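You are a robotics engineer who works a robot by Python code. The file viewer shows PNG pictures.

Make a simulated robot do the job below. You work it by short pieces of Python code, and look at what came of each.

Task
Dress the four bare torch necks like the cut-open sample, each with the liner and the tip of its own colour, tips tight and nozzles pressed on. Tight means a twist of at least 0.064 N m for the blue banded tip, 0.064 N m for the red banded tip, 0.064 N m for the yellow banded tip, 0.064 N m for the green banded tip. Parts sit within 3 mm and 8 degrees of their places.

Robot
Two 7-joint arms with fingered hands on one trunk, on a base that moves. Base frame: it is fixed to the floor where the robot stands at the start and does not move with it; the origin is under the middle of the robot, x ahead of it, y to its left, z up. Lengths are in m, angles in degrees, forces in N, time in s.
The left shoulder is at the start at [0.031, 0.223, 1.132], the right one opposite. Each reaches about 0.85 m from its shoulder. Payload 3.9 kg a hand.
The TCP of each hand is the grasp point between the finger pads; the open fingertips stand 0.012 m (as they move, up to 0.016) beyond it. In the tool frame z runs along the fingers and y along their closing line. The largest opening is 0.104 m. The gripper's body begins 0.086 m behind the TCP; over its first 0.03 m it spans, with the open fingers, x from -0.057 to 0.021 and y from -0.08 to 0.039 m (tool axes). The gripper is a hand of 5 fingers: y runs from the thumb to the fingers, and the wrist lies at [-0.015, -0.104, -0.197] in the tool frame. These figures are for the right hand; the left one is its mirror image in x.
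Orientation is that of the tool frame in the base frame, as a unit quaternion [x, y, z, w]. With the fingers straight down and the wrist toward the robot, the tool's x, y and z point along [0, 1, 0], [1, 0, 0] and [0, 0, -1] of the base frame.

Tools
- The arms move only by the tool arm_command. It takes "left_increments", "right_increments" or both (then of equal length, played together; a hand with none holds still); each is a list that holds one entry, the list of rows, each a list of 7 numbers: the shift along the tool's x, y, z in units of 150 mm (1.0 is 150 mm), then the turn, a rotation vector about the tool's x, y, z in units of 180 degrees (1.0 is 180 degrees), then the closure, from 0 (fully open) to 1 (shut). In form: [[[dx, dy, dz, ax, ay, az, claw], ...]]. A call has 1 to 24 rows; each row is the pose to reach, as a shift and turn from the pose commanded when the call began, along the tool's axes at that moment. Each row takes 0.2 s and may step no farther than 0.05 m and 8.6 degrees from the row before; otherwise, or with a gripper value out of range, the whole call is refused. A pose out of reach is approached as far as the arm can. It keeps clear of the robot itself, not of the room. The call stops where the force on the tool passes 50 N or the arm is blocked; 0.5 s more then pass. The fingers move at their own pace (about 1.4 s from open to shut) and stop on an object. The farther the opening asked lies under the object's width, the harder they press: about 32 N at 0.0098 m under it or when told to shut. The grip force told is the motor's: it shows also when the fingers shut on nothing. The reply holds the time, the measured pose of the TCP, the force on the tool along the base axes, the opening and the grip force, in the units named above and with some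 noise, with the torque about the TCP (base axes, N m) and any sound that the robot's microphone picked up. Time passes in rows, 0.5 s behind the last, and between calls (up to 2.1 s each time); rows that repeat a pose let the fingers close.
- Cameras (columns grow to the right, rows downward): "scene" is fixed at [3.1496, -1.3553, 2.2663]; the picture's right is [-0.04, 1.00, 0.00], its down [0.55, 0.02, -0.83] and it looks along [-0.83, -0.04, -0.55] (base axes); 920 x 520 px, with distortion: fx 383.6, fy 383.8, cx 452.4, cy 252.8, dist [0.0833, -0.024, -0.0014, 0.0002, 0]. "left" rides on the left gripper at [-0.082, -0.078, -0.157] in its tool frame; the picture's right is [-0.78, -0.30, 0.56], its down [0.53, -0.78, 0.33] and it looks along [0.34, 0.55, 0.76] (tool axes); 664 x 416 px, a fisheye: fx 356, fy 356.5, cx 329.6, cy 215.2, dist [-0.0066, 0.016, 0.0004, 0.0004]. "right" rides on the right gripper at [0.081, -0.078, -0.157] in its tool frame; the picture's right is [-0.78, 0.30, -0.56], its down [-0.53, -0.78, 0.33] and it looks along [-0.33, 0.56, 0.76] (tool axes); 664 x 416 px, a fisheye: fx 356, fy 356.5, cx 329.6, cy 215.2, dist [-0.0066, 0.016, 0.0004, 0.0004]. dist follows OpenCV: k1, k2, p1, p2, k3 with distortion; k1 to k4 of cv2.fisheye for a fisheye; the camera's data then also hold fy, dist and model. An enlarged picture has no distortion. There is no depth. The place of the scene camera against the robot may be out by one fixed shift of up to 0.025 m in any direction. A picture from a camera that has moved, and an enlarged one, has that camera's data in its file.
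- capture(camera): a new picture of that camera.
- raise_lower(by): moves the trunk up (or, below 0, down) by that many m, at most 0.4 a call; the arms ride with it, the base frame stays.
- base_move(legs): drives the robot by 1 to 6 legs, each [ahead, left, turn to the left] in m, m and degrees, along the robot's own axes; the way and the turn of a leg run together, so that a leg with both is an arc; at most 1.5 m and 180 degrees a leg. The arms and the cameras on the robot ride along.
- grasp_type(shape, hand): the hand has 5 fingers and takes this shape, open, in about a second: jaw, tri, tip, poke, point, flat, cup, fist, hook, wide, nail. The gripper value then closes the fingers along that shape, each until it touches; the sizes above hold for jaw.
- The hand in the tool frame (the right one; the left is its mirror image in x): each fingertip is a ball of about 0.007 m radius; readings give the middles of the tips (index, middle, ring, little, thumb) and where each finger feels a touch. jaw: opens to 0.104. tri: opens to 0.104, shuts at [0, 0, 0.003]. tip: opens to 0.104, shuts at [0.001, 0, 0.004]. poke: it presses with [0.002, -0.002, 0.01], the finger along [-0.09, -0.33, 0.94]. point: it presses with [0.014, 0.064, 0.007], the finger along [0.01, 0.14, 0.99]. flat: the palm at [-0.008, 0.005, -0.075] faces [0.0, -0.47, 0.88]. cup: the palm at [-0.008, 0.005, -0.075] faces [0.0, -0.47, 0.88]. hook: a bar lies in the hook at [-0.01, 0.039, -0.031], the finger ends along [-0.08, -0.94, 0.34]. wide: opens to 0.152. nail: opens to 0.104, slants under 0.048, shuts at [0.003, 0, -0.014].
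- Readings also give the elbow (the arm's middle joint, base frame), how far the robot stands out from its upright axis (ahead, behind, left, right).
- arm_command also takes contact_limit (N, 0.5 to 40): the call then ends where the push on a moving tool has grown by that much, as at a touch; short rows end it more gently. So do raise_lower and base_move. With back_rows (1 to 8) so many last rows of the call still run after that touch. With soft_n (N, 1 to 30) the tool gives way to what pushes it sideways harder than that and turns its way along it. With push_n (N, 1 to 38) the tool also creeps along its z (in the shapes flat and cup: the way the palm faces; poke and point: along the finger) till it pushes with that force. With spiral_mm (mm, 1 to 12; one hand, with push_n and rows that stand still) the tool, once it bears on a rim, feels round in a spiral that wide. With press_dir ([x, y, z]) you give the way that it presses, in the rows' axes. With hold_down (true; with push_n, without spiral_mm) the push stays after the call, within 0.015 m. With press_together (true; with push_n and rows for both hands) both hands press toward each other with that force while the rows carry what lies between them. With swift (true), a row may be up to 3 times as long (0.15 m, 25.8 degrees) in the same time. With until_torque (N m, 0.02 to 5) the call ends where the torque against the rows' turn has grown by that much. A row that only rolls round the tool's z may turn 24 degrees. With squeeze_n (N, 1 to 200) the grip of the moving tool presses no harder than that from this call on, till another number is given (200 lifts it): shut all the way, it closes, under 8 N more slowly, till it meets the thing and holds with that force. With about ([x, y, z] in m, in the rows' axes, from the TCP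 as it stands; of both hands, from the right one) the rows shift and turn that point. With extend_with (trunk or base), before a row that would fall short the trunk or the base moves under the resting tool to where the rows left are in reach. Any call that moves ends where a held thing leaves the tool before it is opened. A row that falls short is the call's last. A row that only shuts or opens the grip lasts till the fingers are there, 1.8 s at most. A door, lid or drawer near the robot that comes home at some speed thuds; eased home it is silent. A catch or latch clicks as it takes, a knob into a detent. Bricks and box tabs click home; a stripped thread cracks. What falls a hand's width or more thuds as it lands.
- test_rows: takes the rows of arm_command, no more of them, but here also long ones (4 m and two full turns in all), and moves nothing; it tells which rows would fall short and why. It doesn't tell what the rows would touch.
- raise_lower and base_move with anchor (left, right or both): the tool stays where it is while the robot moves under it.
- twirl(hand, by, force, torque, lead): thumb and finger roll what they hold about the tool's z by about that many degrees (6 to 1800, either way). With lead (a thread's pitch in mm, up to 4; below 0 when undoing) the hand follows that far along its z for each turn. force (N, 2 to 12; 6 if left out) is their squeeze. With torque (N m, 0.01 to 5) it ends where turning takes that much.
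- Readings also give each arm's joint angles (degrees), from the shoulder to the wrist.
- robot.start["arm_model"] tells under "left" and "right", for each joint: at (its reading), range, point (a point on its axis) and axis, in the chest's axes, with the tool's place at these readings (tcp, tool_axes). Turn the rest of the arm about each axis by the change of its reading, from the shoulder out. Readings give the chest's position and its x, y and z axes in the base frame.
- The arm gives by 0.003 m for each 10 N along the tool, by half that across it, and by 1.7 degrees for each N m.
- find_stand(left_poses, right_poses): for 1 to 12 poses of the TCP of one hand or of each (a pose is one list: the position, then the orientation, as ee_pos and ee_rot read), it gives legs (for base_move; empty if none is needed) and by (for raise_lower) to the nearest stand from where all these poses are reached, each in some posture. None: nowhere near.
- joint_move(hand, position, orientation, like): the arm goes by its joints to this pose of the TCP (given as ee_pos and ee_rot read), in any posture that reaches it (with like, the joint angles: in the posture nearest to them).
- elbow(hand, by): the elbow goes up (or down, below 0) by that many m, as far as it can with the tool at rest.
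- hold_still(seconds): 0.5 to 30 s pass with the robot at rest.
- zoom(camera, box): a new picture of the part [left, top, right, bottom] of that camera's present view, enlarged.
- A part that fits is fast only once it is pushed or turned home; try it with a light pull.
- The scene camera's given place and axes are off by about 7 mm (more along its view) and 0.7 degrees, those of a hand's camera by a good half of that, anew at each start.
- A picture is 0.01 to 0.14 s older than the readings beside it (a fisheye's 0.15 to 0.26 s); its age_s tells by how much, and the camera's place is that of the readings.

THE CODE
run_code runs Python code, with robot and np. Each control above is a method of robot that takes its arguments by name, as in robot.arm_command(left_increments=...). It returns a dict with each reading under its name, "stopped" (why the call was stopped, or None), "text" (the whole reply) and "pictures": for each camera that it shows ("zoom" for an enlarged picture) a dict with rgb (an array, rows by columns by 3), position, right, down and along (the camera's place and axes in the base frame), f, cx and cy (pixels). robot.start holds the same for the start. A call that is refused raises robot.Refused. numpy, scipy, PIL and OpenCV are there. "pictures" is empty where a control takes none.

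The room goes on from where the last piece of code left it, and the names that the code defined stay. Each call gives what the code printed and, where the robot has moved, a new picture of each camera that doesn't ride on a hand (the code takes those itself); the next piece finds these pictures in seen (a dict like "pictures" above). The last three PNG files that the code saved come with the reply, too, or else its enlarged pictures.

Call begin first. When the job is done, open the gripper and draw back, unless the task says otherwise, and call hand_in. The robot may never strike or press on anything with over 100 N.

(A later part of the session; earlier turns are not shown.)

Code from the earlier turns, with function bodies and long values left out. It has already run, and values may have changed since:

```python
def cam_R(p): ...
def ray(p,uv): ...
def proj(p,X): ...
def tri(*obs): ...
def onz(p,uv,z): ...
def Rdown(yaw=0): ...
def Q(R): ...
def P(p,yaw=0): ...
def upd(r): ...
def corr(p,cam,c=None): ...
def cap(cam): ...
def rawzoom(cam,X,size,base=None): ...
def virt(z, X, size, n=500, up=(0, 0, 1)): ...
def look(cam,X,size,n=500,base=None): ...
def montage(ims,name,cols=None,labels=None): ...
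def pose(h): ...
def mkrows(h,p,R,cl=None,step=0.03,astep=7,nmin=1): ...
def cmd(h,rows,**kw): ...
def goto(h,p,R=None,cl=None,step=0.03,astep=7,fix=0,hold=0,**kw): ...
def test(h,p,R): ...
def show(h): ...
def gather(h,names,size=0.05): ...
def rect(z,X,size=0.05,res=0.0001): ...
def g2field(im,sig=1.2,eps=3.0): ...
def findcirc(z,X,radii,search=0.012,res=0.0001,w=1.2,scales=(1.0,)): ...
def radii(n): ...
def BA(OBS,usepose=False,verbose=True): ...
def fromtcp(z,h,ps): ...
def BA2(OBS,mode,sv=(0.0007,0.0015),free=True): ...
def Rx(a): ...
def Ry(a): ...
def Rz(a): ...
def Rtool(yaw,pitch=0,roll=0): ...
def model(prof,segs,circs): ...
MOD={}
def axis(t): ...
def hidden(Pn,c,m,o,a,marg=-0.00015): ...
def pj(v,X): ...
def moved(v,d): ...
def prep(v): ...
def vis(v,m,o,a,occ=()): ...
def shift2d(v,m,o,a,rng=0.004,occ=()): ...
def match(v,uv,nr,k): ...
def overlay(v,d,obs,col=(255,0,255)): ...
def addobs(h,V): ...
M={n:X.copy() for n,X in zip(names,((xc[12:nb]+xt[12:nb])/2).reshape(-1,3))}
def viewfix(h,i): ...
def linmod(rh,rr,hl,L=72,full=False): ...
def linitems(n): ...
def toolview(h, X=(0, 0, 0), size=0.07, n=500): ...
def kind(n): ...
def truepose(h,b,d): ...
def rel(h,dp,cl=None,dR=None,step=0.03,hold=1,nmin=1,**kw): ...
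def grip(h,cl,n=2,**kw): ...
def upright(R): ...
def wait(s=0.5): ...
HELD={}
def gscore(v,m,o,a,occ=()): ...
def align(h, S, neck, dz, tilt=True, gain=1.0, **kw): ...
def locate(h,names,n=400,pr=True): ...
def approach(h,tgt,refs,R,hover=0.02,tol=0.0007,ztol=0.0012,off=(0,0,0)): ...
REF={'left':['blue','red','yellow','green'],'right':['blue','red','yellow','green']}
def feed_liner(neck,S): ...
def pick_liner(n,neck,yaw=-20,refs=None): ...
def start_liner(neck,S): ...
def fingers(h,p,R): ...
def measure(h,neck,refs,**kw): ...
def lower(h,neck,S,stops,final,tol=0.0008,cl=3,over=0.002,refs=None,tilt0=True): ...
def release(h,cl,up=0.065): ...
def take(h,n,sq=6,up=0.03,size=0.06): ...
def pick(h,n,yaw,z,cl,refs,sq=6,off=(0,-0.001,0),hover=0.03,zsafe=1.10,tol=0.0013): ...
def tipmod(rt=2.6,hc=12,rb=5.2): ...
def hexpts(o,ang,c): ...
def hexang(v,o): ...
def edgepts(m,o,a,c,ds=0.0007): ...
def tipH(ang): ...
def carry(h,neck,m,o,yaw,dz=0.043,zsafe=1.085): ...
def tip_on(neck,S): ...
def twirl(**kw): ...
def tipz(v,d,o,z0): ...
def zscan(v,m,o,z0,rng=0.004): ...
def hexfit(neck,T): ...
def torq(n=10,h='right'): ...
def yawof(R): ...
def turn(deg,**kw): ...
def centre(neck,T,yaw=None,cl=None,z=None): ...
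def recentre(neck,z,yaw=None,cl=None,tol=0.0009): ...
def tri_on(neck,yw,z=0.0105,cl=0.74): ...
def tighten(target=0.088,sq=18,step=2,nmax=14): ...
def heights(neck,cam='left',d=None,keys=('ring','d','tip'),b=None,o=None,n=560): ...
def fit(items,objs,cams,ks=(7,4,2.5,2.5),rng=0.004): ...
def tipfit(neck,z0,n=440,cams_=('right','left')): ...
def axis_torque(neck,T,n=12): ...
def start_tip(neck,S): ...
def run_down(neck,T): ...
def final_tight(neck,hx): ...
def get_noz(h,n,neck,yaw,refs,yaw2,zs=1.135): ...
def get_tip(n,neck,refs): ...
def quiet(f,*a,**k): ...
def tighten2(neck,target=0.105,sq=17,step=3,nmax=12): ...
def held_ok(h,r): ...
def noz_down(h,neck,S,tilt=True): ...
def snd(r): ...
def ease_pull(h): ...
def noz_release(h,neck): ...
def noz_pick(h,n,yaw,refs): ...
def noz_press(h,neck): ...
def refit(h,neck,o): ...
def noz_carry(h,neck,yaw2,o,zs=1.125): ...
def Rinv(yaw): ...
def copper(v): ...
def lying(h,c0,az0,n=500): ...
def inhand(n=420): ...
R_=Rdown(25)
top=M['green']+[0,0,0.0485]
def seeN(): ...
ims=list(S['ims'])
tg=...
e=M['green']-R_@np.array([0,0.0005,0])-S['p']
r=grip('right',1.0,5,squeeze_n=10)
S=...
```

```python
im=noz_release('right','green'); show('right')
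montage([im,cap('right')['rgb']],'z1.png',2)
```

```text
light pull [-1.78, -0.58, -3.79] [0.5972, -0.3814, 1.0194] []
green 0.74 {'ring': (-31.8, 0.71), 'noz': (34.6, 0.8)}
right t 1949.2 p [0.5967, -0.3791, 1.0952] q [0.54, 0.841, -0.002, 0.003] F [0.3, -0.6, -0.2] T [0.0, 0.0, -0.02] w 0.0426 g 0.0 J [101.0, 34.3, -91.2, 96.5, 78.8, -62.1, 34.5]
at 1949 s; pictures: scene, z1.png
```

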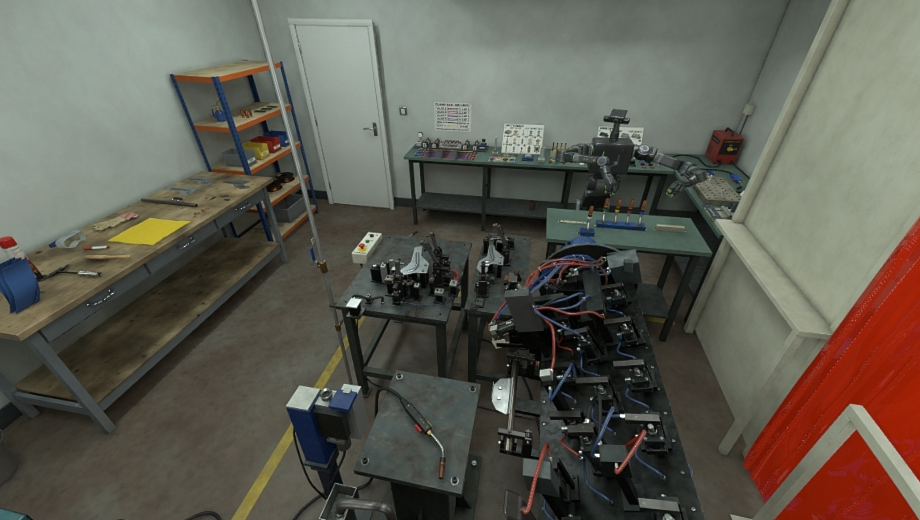

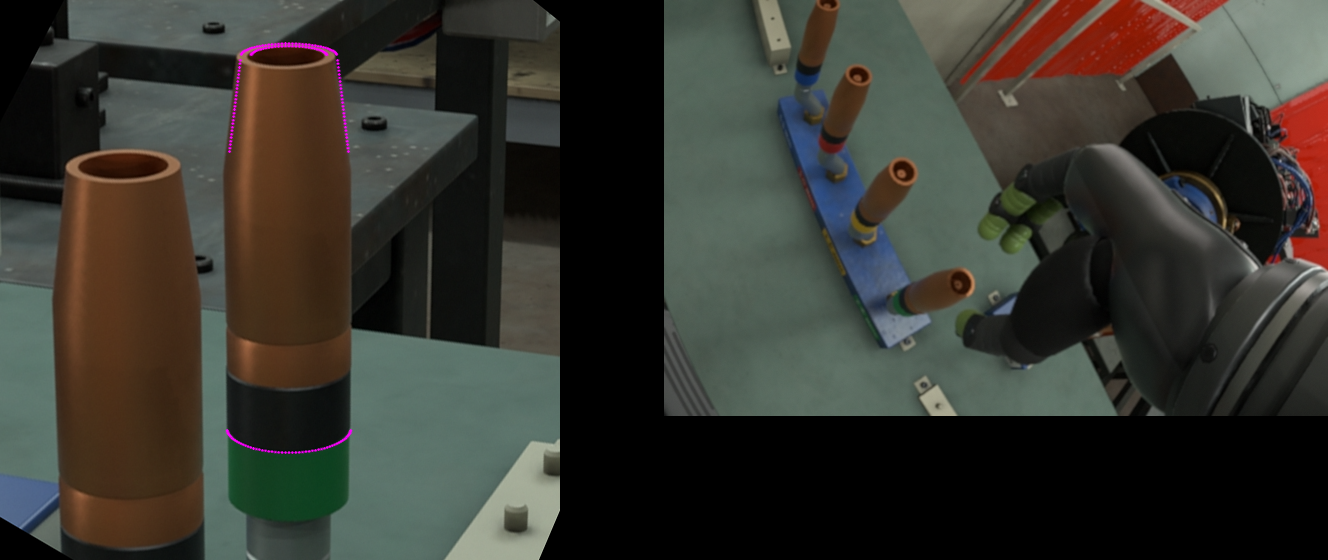

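```python
r=rel('right',(-0.04,-0.02,0.06),step=0.015,hold=1); show('right')
ims=[]
for k in ('blue','red','yellow','green'):
    res,im=heights(k,cam='left',keys=('ring','noz'),n=480); ims.append(im)
montage(ims,'z1.png',4)
ims=[look('right',M[k]+[0,0,0.015],0.11,400)['rgb'] for k in ('blue','red','yellow','green')]
montage(ims,'z2.png',4)
montage([cap('left')['rgb'],cap('right')['rgb'],robot.zoom(camera='scene',box=[535,165,725,275])['pictures']['zoom']['rgb']],'z3.png',2)
```

```text
right t 1950.8 p [0.5585, -0.4006, 1.1554] q [0.54, 0.841, -0.002, 0.003] F [0.7, -0.4, 0.2] T [-0.01, -0.02, -0.01] w 0.0426 g 0.1 J [106.5, 39.7, -86.8, 102.5, 84.6, -69.0, 34.1]
blue 0.74 {'ring': (-31.4, 0.84), 'noz': (34.7, 0.88)}
red 0.79 {'ring': (-31.6, 0.79), 'noz': (34.7, 0.86)}
yellow 0.74 {'ring': (-31.5, 0.82), 'noz': (34.5, 0.79)}
green 0.76 {'ring': (-31.6, 0.74), 'noz': (34.7, 0.84)}
at 1951 s; pictures: scene, z1.png, z2.png, z3.png
```

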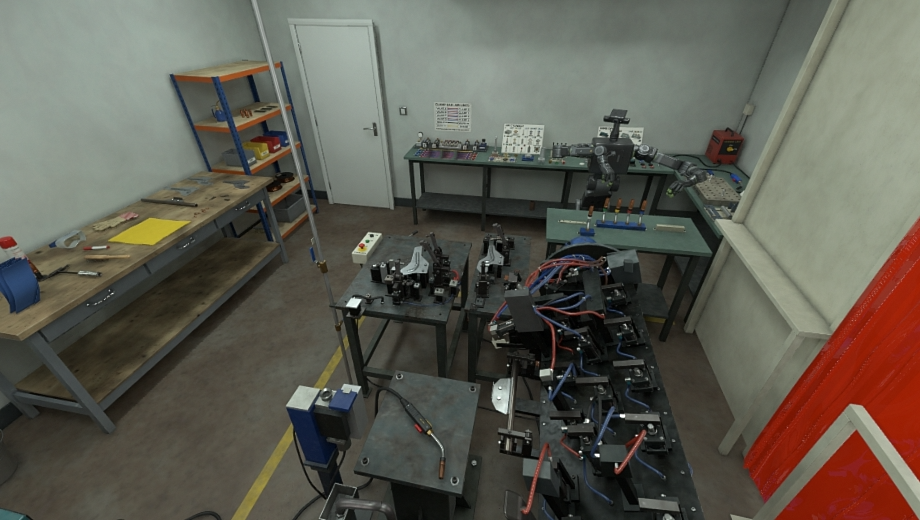

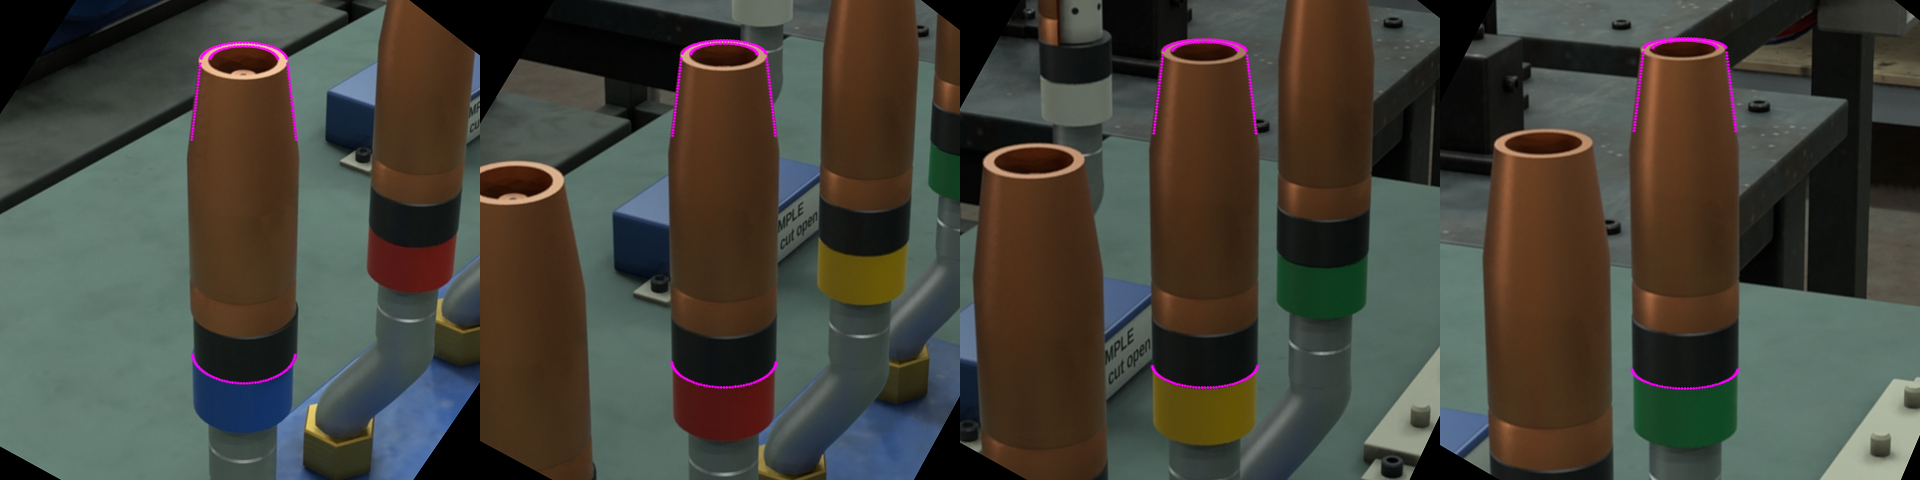

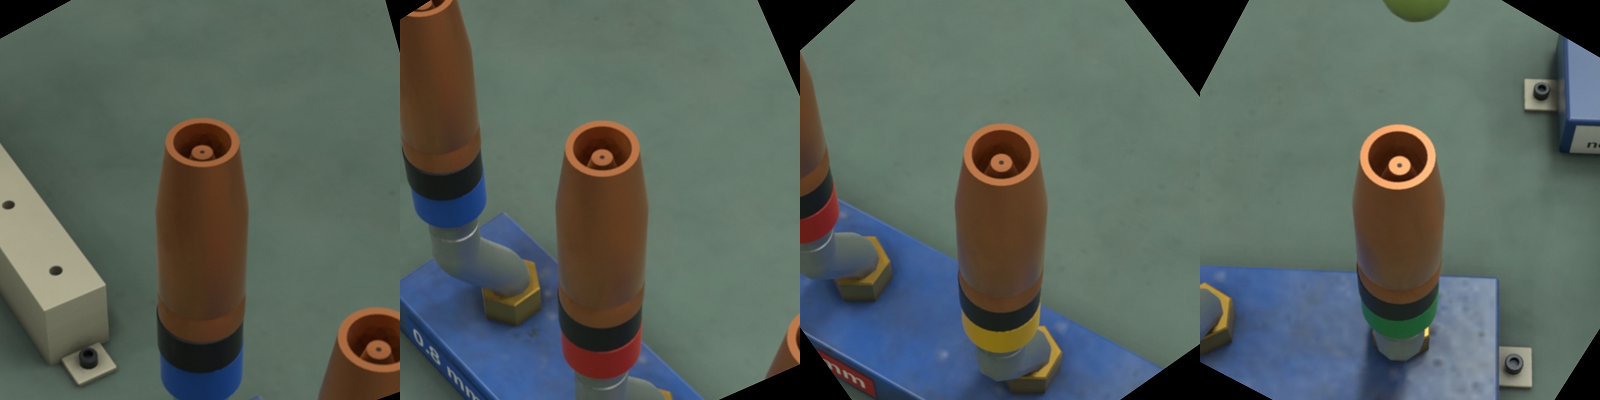

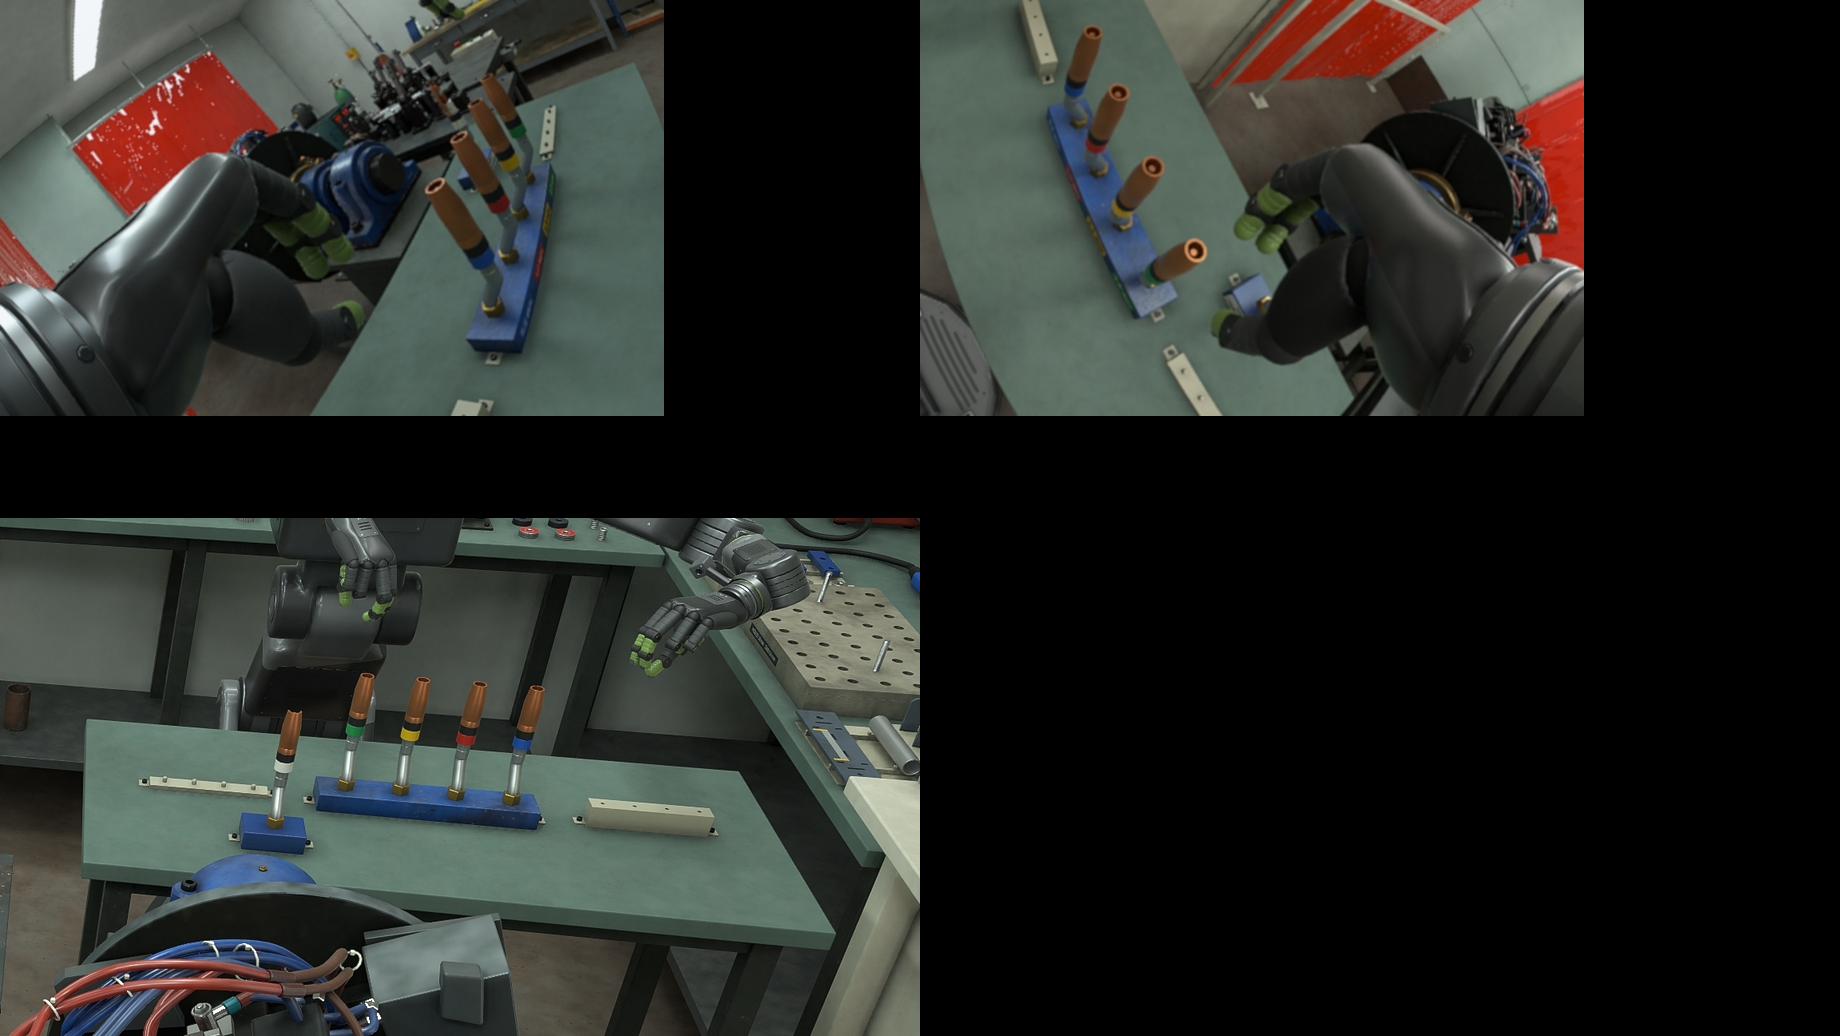

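```python
pl,Rl=pose('left'); pr,Rr=pose('right')
tl=pl+[-0.10,0.06,0.07]; tr=pr+[-0.06,-0.08,0.03]
a=test('left',tl,Rl); b=test('right',tr,Rr); print(a[:120]); print(b[:120])
if 'every row' in a: r=goto('left',tl,Rl,step=0.02,hold=1); print(r['stopped'])
if 'every row' in b: r=goto('right',tr,Rr,step=0.02,hold=1); print(r['stopped'])
grip('left',0.0,5); grip('right',0.0,5); r=wait(3); show('left'); show('right'); print(snd(r))
montage([robot.zoom(camera='scene',box=[520,115,740,275])['pictures']['zoom']['rgb'],cap('right')['rgb']],'z1.png',2)
```

```text
every row is in reach
left fingertips at the last pose, as now bent (base frame): [[0.542, 0.041, 1.18], [0.558, 0.049, 
every row is in reach
right fingertips at the last pose, as now bent (base frame): [[0.519, -0.463, 1.182], [0.526, -0.4
None
None
left t 1967.3 p [0.5446, 0.0596, 1.1723] q [0.931, 0.206, 0.068, 0.295] F [-0.01, 0.13, -0.26] T [-0.01, 0.01, -0.01] w 0.0972 g 0.0 J [42.6, 92.2, -33.8, 97.2, 155.3, -56.7, -67.8]
right t 1967.3 p [0.497, -0.4806, 1.1877] q [0.54, 0.841, -0.002, 0.003] F [-0.18, -0.1, 0.06] T [-0.01, 0.0, -0.02] w 0.1018 g 0.0 J [110.4, 55.8, -83.1, 111.6, 92.7, -74.0, 26.9]
[]
at 1968 s; pictures: scene, z1.png
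```

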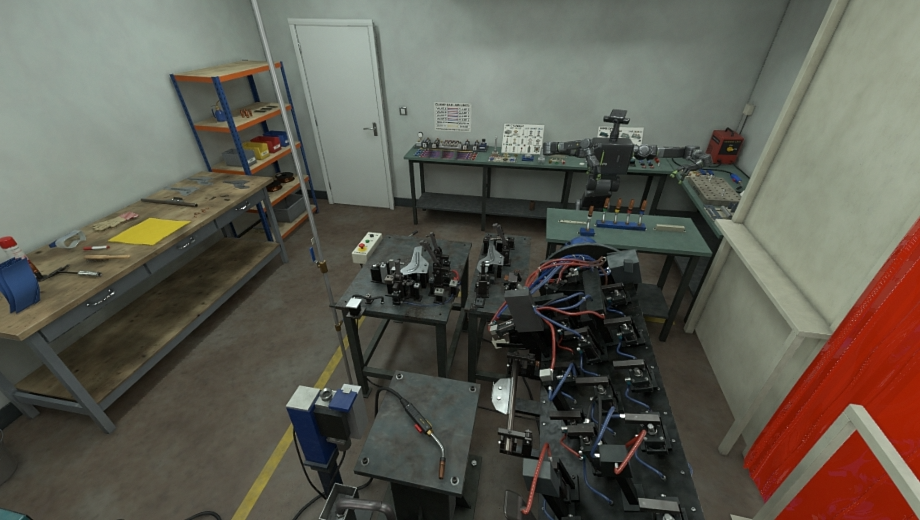

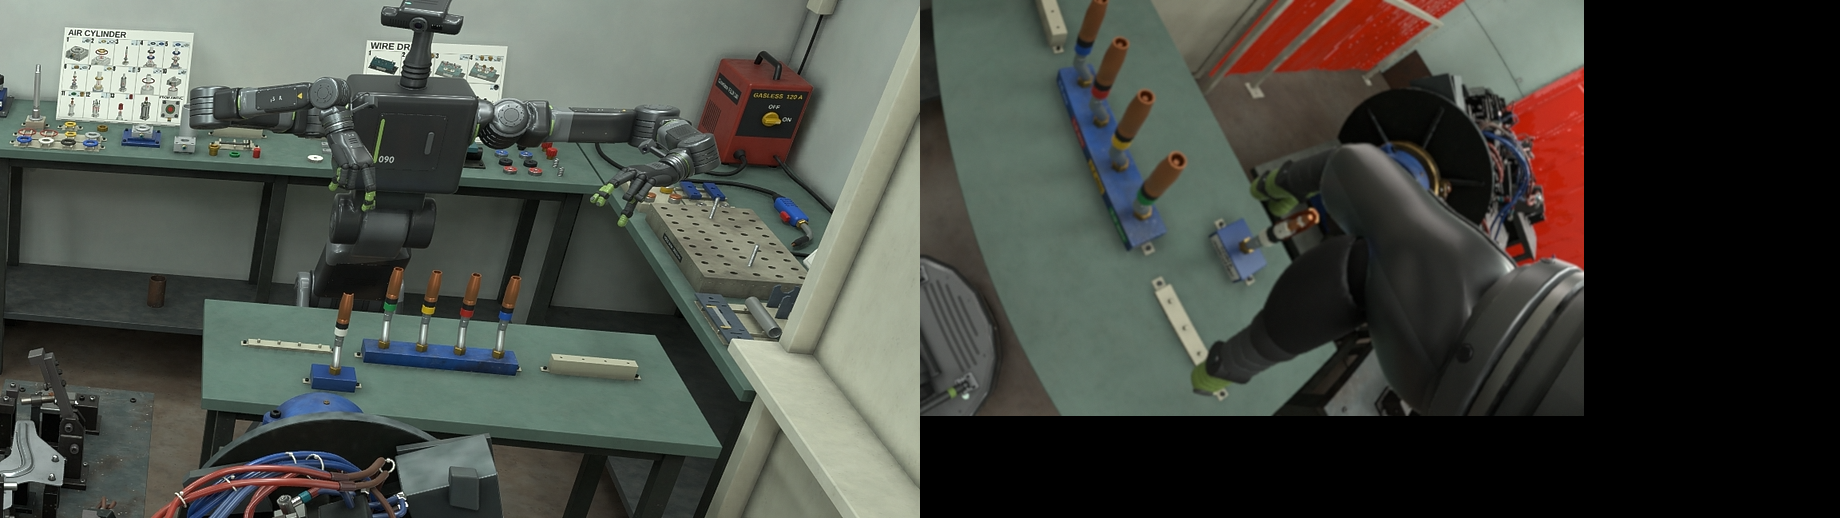

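Request:
hand_in()

```text
Handed in.
```

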